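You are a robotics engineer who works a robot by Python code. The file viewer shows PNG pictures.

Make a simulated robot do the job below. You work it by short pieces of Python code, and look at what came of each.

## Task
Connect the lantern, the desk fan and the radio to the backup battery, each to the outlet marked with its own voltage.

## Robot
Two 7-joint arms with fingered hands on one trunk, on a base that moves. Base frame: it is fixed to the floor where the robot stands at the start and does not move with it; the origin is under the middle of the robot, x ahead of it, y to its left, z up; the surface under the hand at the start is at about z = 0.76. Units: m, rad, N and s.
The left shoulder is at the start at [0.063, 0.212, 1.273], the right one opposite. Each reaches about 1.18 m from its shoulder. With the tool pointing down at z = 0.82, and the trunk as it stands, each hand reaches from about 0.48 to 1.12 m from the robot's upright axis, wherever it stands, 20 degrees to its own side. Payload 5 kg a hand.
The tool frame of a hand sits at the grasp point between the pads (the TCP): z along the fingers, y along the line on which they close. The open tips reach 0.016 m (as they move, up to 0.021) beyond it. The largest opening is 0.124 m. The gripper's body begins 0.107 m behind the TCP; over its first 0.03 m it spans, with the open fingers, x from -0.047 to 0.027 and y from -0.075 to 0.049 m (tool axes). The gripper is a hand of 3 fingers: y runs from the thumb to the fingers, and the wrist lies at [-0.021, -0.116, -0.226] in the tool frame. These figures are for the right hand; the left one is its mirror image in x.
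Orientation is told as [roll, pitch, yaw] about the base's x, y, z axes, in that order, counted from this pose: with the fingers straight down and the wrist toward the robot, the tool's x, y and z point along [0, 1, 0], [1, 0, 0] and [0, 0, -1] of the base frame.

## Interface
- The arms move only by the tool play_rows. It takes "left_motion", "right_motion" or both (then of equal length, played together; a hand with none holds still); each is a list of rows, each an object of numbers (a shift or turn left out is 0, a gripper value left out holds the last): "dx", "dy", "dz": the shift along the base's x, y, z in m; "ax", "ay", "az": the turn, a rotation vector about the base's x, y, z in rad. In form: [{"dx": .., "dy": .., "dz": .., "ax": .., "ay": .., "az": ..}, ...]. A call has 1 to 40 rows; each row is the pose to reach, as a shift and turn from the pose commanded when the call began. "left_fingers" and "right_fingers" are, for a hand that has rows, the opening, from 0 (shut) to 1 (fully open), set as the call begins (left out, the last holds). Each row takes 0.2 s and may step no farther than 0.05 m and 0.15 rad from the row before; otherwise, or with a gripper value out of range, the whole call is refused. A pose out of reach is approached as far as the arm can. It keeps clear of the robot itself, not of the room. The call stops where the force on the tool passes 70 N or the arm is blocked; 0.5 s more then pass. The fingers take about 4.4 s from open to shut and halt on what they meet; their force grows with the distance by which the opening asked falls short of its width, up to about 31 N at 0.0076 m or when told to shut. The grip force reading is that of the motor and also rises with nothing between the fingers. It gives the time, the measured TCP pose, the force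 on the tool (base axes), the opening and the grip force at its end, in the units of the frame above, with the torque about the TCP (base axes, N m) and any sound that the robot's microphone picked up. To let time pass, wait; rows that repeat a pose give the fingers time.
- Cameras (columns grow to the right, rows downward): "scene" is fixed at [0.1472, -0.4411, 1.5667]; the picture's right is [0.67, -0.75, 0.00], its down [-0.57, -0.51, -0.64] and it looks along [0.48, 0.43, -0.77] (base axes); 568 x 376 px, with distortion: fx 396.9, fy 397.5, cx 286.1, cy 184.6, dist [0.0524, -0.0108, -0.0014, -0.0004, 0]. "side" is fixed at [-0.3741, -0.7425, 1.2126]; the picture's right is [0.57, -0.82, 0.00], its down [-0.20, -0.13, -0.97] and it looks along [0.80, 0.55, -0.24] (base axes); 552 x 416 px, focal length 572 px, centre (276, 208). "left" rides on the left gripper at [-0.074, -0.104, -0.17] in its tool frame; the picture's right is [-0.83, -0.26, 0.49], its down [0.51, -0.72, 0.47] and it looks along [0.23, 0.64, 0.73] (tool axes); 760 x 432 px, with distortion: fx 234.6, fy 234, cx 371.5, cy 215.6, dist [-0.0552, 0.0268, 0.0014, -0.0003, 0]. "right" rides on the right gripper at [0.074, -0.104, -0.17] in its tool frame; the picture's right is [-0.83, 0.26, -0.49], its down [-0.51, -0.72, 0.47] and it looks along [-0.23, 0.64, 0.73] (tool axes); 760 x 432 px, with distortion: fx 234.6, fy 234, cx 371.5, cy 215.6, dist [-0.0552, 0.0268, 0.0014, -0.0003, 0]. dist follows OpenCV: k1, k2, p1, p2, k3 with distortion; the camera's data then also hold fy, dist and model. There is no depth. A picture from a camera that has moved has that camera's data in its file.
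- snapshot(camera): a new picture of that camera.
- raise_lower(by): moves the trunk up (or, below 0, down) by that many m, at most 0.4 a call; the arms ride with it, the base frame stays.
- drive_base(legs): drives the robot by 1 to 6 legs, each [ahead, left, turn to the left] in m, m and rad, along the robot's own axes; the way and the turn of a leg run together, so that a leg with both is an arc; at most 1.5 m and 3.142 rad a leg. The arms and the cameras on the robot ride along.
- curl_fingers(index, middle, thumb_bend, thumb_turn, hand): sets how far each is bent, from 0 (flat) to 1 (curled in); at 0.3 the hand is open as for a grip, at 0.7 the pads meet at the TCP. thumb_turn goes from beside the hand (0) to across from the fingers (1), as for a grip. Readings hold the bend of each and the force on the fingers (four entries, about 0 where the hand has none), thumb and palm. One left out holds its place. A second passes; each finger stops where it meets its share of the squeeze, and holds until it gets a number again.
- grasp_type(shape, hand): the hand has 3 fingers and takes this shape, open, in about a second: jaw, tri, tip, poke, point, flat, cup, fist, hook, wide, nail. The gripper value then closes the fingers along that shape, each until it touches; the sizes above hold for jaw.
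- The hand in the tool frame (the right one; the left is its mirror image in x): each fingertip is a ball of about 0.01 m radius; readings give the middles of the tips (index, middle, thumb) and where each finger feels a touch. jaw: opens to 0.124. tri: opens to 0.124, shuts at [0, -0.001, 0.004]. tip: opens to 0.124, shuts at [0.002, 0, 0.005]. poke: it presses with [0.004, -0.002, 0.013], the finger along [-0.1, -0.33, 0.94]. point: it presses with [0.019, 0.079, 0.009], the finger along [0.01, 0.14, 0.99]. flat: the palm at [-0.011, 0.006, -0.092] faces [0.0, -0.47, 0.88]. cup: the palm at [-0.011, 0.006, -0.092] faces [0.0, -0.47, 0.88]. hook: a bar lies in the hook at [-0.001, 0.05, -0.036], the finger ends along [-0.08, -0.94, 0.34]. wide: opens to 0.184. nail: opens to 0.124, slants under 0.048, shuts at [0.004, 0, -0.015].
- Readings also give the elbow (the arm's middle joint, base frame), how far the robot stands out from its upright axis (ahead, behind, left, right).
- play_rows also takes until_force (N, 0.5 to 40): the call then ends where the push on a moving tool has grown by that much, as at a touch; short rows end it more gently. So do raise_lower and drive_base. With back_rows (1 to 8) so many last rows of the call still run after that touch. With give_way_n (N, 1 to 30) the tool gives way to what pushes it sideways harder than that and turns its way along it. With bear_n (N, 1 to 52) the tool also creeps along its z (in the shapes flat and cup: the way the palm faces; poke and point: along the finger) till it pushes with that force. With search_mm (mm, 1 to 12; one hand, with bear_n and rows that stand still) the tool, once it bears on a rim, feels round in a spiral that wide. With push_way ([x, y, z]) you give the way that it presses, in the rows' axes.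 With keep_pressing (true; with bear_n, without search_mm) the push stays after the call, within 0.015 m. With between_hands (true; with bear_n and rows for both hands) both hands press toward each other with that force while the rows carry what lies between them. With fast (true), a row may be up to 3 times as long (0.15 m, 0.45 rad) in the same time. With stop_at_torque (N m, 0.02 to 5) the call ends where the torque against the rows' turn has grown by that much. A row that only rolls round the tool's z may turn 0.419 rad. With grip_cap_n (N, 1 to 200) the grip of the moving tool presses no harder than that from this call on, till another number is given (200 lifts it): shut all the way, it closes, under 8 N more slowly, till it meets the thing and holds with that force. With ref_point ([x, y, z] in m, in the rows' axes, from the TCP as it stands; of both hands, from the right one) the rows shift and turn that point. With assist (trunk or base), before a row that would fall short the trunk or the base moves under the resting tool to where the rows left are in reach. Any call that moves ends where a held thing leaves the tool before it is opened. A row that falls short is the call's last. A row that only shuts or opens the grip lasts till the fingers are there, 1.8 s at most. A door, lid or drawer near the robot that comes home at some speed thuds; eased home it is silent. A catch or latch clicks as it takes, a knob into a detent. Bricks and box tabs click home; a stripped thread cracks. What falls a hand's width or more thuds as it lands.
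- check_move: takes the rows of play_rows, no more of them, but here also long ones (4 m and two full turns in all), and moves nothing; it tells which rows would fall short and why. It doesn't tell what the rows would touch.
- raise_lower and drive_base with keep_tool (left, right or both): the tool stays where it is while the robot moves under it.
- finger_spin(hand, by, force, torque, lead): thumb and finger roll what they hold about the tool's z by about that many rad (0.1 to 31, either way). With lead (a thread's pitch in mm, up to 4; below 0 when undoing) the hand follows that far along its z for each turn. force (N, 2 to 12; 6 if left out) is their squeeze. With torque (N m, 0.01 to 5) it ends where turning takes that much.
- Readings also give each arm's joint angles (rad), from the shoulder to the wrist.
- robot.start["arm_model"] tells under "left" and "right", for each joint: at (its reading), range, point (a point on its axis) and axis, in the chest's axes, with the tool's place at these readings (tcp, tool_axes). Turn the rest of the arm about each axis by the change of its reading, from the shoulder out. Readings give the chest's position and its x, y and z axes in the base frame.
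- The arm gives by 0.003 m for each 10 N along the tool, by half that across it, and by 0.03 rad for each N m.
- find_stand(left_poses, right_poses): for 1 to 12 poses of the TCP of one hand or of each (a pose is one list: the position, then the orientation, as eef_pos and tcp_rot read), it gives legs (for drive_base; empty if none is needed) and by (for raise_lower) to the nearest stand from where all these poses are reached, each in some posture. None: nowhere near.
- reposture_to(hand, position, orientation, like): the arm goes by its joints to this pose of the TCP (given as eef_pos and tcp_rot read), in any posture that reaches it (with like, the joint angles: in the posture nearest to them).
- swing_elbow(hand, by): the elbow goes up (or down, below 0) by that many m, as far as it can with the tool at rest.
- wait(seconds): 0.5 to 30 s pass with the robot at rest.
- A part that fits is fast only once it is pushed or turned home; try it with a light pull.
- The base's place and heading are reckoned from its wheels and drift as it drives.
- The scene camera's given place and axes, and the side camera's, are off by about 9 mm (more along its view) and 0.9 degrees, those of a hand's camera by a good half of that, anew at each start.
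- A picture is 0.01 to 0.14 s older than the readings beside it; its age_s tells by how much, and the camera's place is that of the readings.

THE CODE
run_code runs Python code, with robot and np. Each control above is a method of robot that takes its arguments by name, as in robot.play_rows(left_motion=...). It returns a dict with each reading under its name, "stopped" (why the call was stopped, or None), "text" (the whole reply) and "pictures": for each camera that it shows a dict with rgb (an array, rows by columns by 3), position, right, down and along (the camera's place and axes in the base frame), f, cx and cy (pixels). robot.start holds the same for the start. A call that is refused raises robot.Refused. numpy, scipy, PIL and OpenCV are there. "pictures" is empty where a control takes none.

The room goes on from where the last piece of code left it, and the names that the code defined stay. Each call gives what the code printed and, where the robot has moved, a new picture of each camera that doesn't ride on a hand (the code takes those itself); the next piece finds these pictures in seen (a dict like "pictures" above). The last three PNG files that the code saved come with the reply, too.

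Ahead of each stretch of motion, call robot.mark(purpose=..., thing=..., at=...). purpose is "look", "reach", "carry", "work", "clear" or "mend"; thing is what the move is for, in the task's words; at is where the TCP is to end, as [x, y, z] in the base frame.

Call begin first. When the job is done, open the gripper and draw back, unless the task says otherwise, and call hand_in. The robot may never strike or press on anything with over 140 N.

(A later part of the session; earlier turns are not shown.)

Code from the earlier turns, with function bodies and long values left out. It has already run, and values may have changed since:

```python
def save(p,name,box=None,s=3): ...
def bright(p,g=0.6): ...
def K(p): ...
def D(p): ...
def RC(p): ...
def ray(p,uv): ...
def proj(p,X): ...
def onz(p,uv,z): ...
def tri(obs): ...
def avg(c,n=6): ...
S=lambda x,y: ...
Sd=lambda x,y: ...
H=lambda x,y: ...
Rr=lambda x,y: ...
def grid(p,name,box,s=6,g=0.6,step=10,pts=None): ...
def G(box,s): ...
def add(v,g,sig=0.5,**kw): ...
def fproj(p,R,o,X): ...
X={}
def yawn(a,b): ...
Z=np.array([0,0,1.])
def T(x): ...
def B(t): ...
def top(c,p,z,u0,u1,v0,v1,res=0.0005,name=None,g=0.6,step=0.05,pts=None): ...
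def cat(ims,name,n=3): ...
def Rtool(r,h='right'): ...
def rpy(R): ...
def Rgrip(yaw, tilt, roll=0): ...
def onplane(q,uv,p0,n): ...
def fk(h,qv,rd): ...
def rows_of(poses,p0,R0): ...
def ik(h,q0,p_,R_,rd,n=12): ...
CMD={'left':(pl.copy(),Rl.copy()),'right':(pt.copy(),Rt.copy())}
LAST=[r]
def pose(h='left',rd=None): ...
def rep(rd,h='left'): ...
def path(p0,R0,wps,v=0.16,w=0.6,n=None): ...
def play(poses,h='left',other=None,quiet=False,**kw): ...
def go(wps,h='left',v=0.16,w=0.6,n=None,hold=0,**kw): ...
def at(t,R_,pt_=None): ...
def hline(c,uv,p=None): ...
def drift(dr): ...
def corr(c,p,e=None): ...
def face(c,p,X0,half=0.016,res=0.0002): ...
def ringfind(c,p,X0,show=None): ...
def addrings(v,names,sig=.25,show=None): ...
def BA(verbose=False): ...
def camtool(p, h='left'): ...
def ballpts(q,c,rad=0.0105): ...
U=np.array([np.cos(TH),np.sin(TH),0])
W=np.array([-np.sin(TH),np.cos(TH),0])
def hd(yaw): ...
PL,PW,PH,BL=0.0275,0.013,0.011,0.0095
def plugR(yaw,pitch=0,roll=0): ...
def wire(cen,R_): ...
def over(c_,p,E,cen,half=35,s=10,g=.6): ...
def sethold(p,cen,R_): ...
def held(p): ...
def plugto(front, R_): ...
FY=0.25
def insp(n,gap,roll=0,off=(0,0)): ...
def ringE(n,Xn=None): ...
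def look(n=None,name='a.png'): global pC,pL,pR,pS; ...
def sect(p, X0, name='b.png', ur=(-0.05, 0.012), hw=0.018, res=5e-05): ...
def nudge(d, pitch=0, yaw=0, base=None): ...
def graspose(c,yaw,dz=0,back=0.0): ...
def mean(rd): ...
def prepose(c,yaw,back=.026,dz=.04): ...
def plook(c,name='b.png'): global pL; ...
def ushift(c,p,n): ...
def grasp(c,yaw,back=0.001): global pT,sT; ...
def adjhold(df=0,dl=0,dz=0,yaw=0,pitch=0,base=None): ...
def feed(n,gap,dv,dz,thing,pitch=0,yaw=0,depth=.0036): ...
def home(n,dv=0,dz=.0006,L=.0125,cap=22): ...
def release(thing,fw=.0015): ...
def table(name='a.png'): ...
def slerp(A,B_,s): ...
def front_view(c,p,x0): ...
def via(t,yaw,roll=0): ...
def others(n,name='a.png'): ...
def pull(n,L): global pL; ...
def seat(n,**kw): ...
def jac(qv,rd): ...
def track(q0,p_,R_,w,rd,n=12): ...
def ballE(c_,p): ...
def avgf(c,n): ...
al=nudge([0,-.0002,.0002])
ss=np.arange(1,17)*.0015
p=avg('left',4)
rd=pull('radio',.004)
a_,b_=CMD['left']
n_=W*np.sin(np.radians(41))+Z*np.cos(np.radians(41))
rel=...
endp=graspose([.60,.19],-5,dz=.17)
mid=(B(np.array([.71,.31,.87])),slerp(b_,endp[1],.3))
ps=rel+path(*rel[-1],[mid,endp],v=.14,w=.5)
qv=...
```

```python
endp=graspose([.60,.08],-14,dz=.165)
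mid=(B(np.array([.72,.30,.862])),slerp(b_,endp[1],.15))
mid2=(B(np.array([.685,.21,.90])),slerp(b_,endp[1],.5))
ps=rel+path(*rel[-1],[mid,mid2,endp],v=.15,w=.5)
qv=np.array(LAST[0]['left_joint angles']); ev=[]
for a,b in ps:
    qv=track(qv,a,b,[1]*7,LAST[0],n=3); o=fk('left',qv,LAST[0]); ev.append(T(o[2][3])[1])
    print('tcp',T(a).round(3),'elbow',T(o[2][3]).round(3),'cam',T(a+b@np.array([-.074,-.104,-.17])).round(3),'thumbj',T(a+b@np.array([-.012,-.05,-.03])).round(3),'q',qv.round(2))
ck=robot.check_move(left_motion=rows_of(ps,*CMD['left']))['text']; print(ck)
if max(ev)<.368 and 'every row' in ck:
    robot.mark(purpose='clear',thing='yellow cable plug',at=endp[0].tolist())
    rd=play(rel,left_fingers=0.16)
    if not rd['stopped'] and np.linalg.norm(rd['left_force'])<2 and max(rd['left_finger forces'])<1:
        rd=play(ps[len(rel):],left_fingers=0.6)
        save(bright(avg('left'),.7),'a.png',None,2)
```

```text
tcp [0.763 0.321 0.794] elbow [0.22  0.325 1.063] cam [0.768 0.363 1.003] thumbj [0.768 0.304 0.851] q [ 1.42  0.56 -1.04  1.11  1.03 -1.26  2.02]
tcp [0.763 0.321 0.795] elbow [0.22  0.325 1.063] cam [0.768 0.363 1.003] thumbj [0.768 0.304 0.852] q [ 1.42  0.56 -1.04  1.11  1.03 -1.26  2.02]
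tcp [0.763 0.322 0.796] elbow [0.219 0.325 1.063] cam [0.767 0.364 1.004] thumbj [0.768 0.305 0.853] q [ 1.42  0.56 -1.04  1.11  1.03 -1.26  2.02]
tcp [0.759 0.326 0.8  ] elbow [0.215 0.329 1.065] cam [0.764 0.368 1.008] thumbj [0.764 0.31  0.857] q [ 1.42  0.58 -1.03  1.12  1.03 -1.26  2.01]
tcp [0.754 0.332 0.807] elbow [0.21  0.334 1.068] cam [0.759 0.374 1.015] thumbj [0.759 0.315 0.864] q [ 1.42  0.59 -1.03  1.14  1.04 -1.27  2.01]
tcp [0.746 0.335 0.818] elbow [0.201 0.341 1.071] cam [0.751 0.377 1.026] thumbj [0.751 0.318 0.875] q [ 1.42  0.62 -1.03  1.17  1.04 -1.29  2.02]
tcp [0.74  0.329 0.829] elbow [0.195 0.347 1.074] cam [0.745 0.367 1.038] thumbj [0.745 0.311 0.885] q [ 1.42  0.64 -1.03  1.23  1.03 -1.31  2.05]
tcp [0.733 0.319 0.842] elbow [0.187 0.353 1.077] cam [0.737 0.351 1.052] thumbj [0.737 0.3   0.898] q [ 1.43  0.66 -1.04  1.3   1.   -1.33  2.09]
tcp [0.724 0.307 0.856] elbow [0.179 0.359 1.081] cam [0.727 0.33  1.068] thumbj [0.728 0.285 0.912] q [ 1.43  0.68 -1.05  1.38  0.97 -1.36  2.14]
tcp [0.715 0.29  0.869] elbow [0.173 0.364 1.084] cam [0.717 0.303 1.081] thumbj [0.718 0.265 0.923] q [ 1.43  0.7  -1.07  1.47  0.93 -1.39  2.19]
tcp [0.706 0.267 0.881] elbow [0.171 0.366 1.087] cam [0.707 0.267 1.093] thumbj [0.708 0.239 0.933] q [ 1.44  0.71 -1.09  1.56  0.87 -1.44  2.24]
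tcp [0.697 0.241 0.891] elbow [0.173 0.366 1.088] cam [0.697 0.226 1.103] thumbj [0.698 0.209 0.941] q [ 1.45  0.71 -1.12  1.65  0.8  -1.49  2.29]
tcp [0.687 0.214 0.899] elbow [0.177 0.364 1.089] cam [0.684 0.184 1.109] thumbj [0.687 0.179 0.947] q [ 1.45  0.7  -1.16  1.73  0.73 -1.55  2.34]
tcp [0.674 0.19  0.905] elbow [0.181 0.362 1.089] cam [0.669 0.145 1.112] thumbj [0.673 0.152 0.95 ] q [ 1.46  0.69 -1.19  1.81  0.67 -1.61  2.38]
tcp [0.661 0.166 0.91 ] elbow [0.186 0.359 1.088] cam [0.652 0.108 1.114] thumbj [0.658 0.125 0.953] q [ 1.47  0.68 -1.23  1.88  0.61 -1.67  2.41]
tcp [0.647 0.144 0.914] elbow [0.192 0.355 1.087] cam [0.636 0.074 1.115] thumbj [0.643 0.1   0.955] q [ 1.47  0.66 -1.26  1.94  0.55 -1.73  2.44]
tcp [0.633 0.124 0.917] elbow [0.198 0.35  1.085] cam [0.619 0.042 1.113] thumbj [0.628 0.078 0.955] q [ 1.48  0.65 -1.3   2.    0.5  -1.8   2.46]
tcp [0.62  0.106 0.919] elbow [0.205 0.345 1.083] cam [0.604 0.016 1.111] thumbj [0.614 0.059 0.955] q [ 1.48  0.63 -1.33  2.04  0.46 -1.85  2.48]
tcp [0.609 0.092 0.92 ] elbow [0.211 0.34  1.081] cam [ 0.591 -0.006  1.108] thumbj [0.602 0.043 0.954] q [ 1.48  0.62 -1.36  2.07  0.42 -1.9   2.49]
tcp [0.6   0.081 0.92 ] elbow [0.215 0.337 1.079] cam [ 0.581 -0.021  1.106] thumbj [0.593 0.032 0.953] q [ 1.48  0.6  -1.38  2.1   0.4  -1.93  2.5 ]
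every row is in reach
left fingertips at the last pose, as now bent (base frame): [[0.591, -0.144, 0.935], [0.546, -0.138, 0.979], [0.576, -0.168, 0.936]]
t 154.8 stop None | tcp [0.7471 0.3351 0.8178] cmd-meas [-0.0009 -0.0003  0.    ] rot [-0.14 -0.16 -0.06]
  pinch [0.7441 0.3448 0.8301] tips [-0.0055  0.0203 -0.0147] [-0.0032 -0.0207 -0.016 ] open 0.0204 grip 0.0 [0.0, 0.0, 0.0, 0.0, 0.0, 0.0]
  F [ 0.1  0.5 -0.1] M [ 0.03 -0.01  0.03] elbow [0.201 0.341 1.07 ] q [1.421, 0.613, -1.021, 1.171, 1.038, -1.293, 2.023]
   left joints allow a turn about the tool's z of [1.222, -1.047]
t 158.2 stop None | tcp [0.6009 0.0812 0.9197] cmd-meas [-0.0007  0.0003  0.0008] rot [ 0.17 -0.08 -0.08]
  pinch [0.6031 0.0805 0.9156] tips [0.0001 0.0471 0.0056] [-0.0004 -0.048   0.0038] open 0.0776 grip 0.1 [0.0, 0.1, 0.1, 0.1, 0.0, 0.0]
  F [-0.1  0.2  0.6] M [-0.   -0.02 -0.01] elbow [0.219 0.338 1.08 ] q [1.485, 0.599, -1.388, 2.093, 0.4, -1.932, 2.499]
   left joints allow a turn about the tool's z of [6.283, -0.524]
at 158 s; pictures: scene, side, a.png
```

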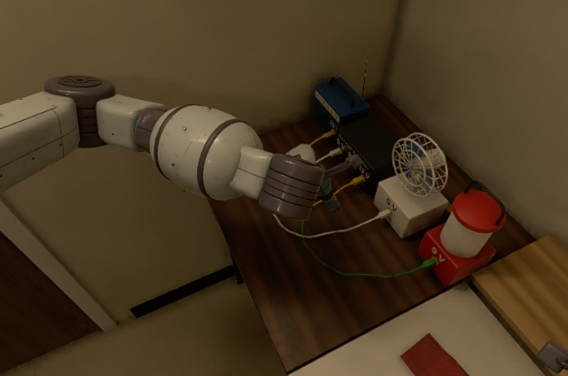

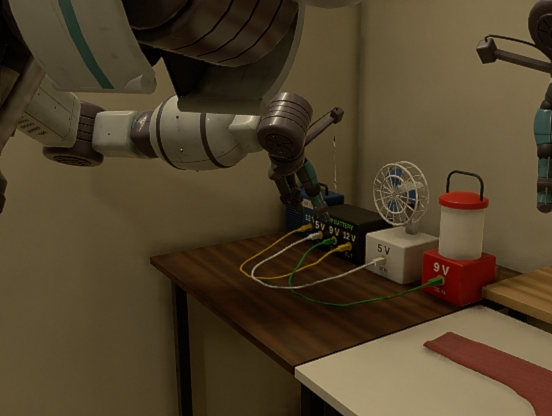

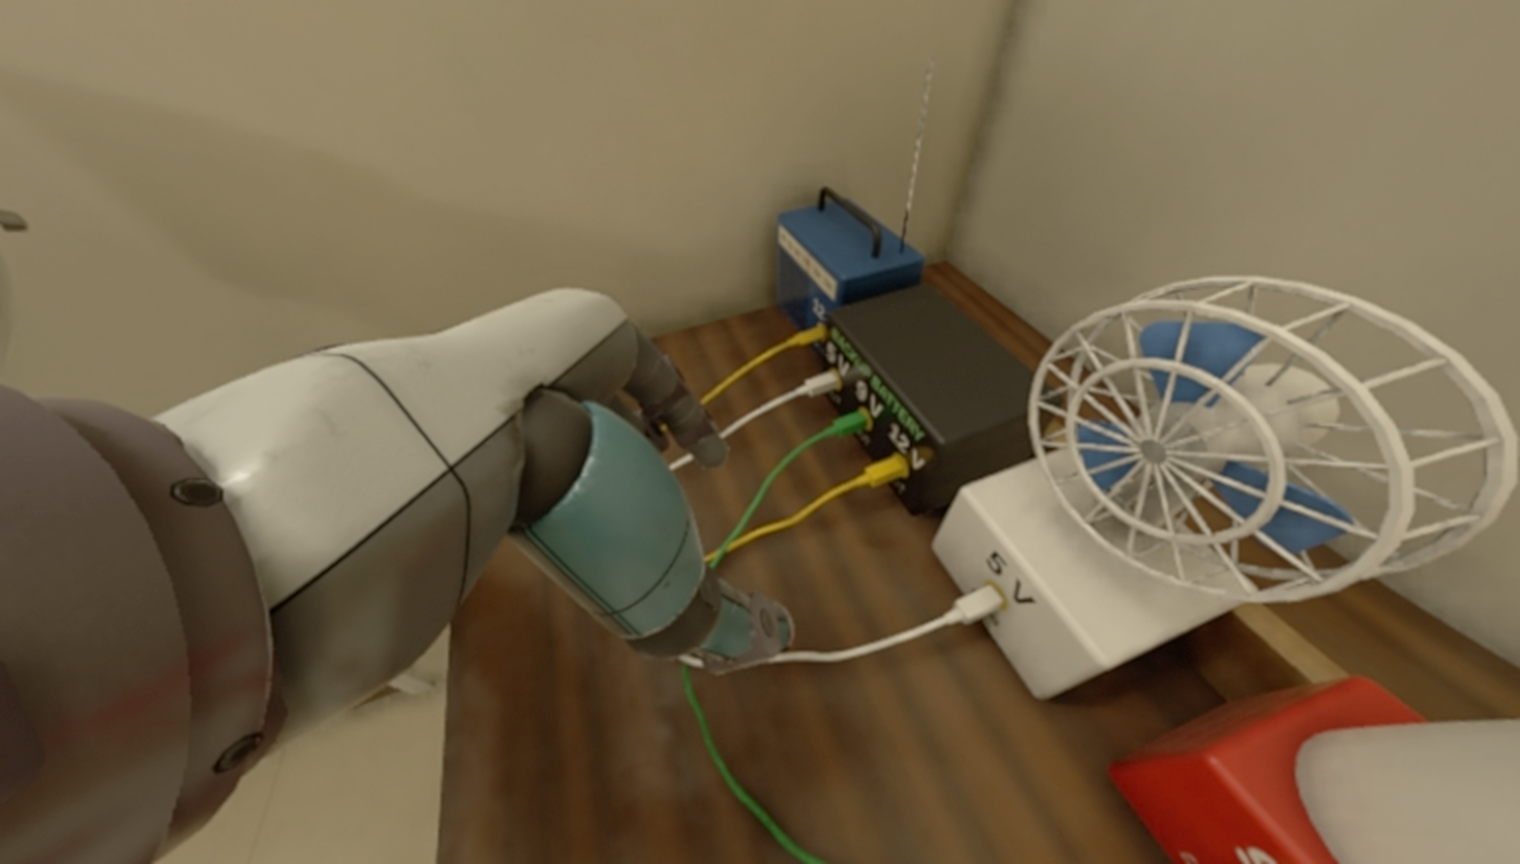

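```python
pL=avg('left',12); pR=avg('right',12); pS=avg('side',12); pC=avg('scene',12)
ims=[]
for n,cam_,p_,rl,du in [('radio','left',pL,-41,.0015),('b5','left',pL,0,0),('b9','left',pL,0,0),('b12','left',pL,0,0),('fan','left',pL,0,0),('lan2','right',pR,0,0)]:
    R_=plugR(FY,0,rl); cen=X[n]+U*du-R_[:,0]*PL/2
    ims+= [over(cam_,p_,wire(cen,R_)+ringE(n),cen,22,8,.7),over(cam_,p_,[],cen,22,8,.7)]
cat(ims,'a.png',4)
grid(pS,'b.png',(225,150,510,320),s=5,g=.65,step=50)
save(bright(pR,.7),'c.png',None,2)
```

```text
at 158 s; pictures: a.png, b.png, c.png
```

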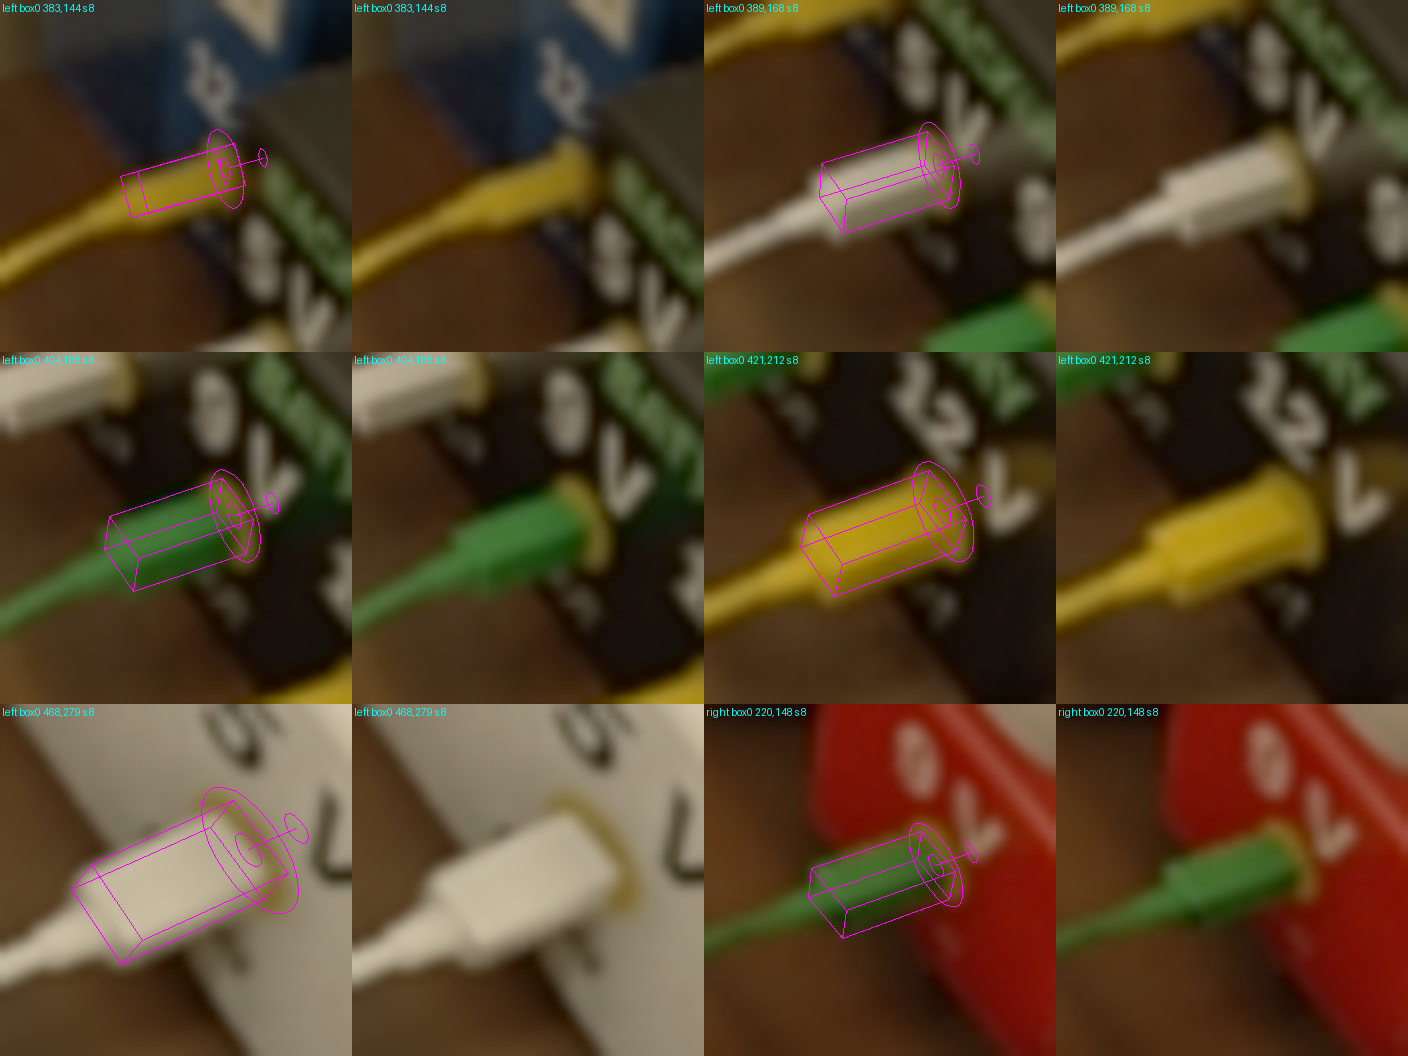

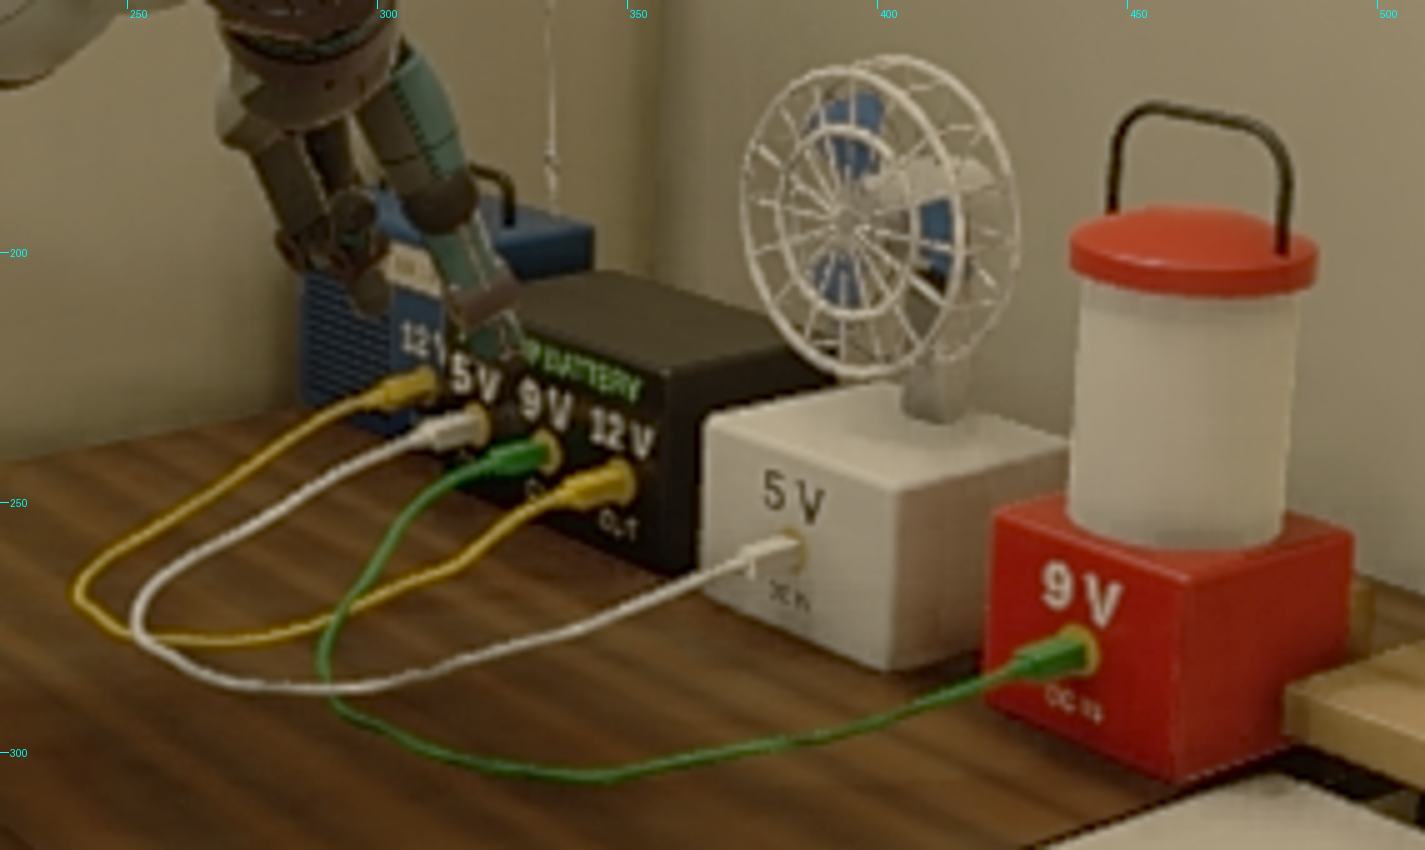

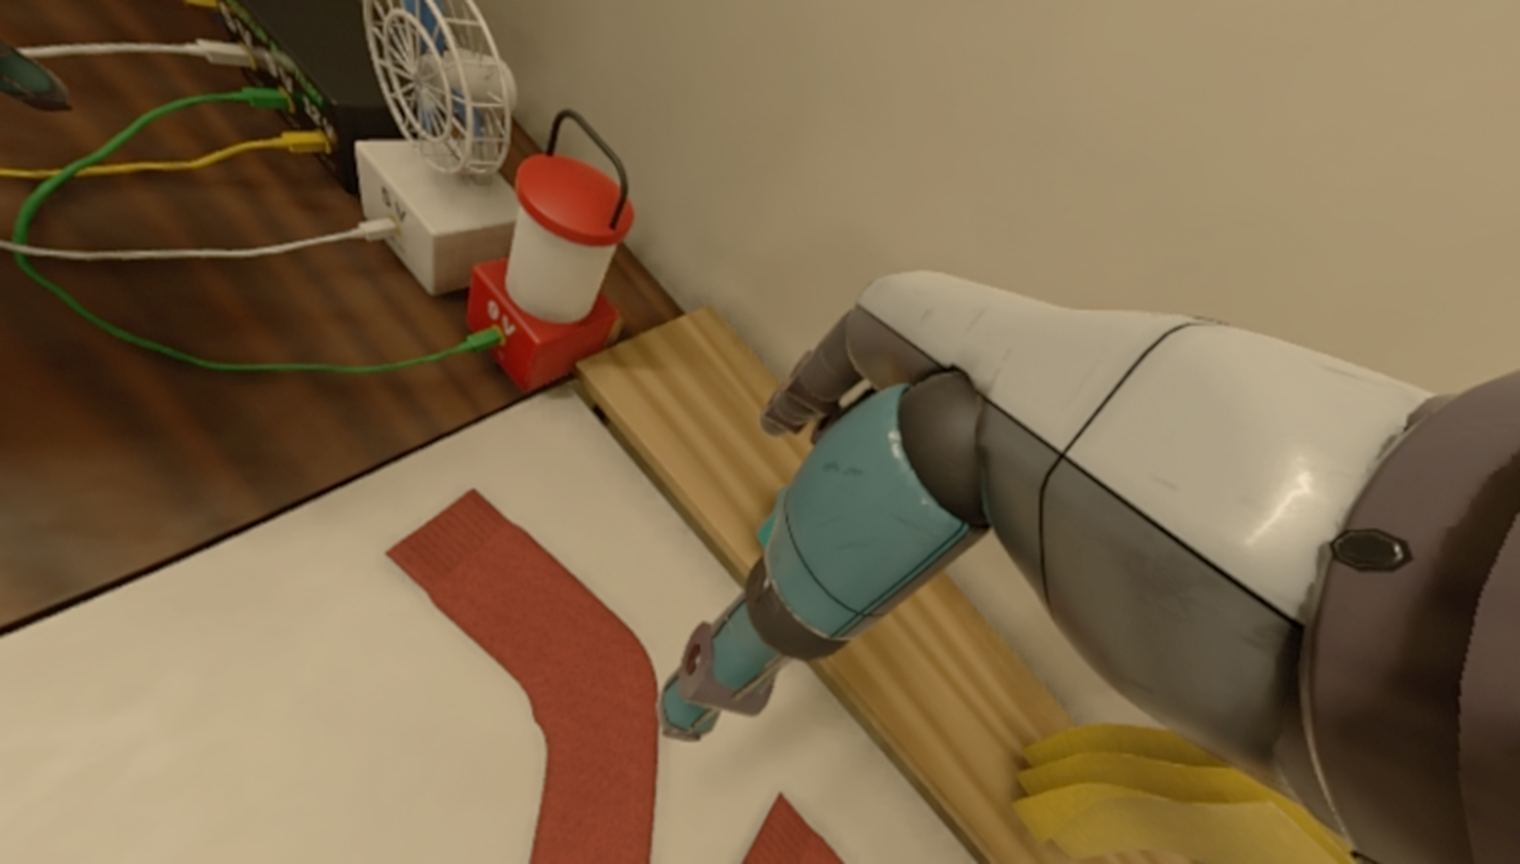

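Request:
hand_in()

```text
Handed in.
```

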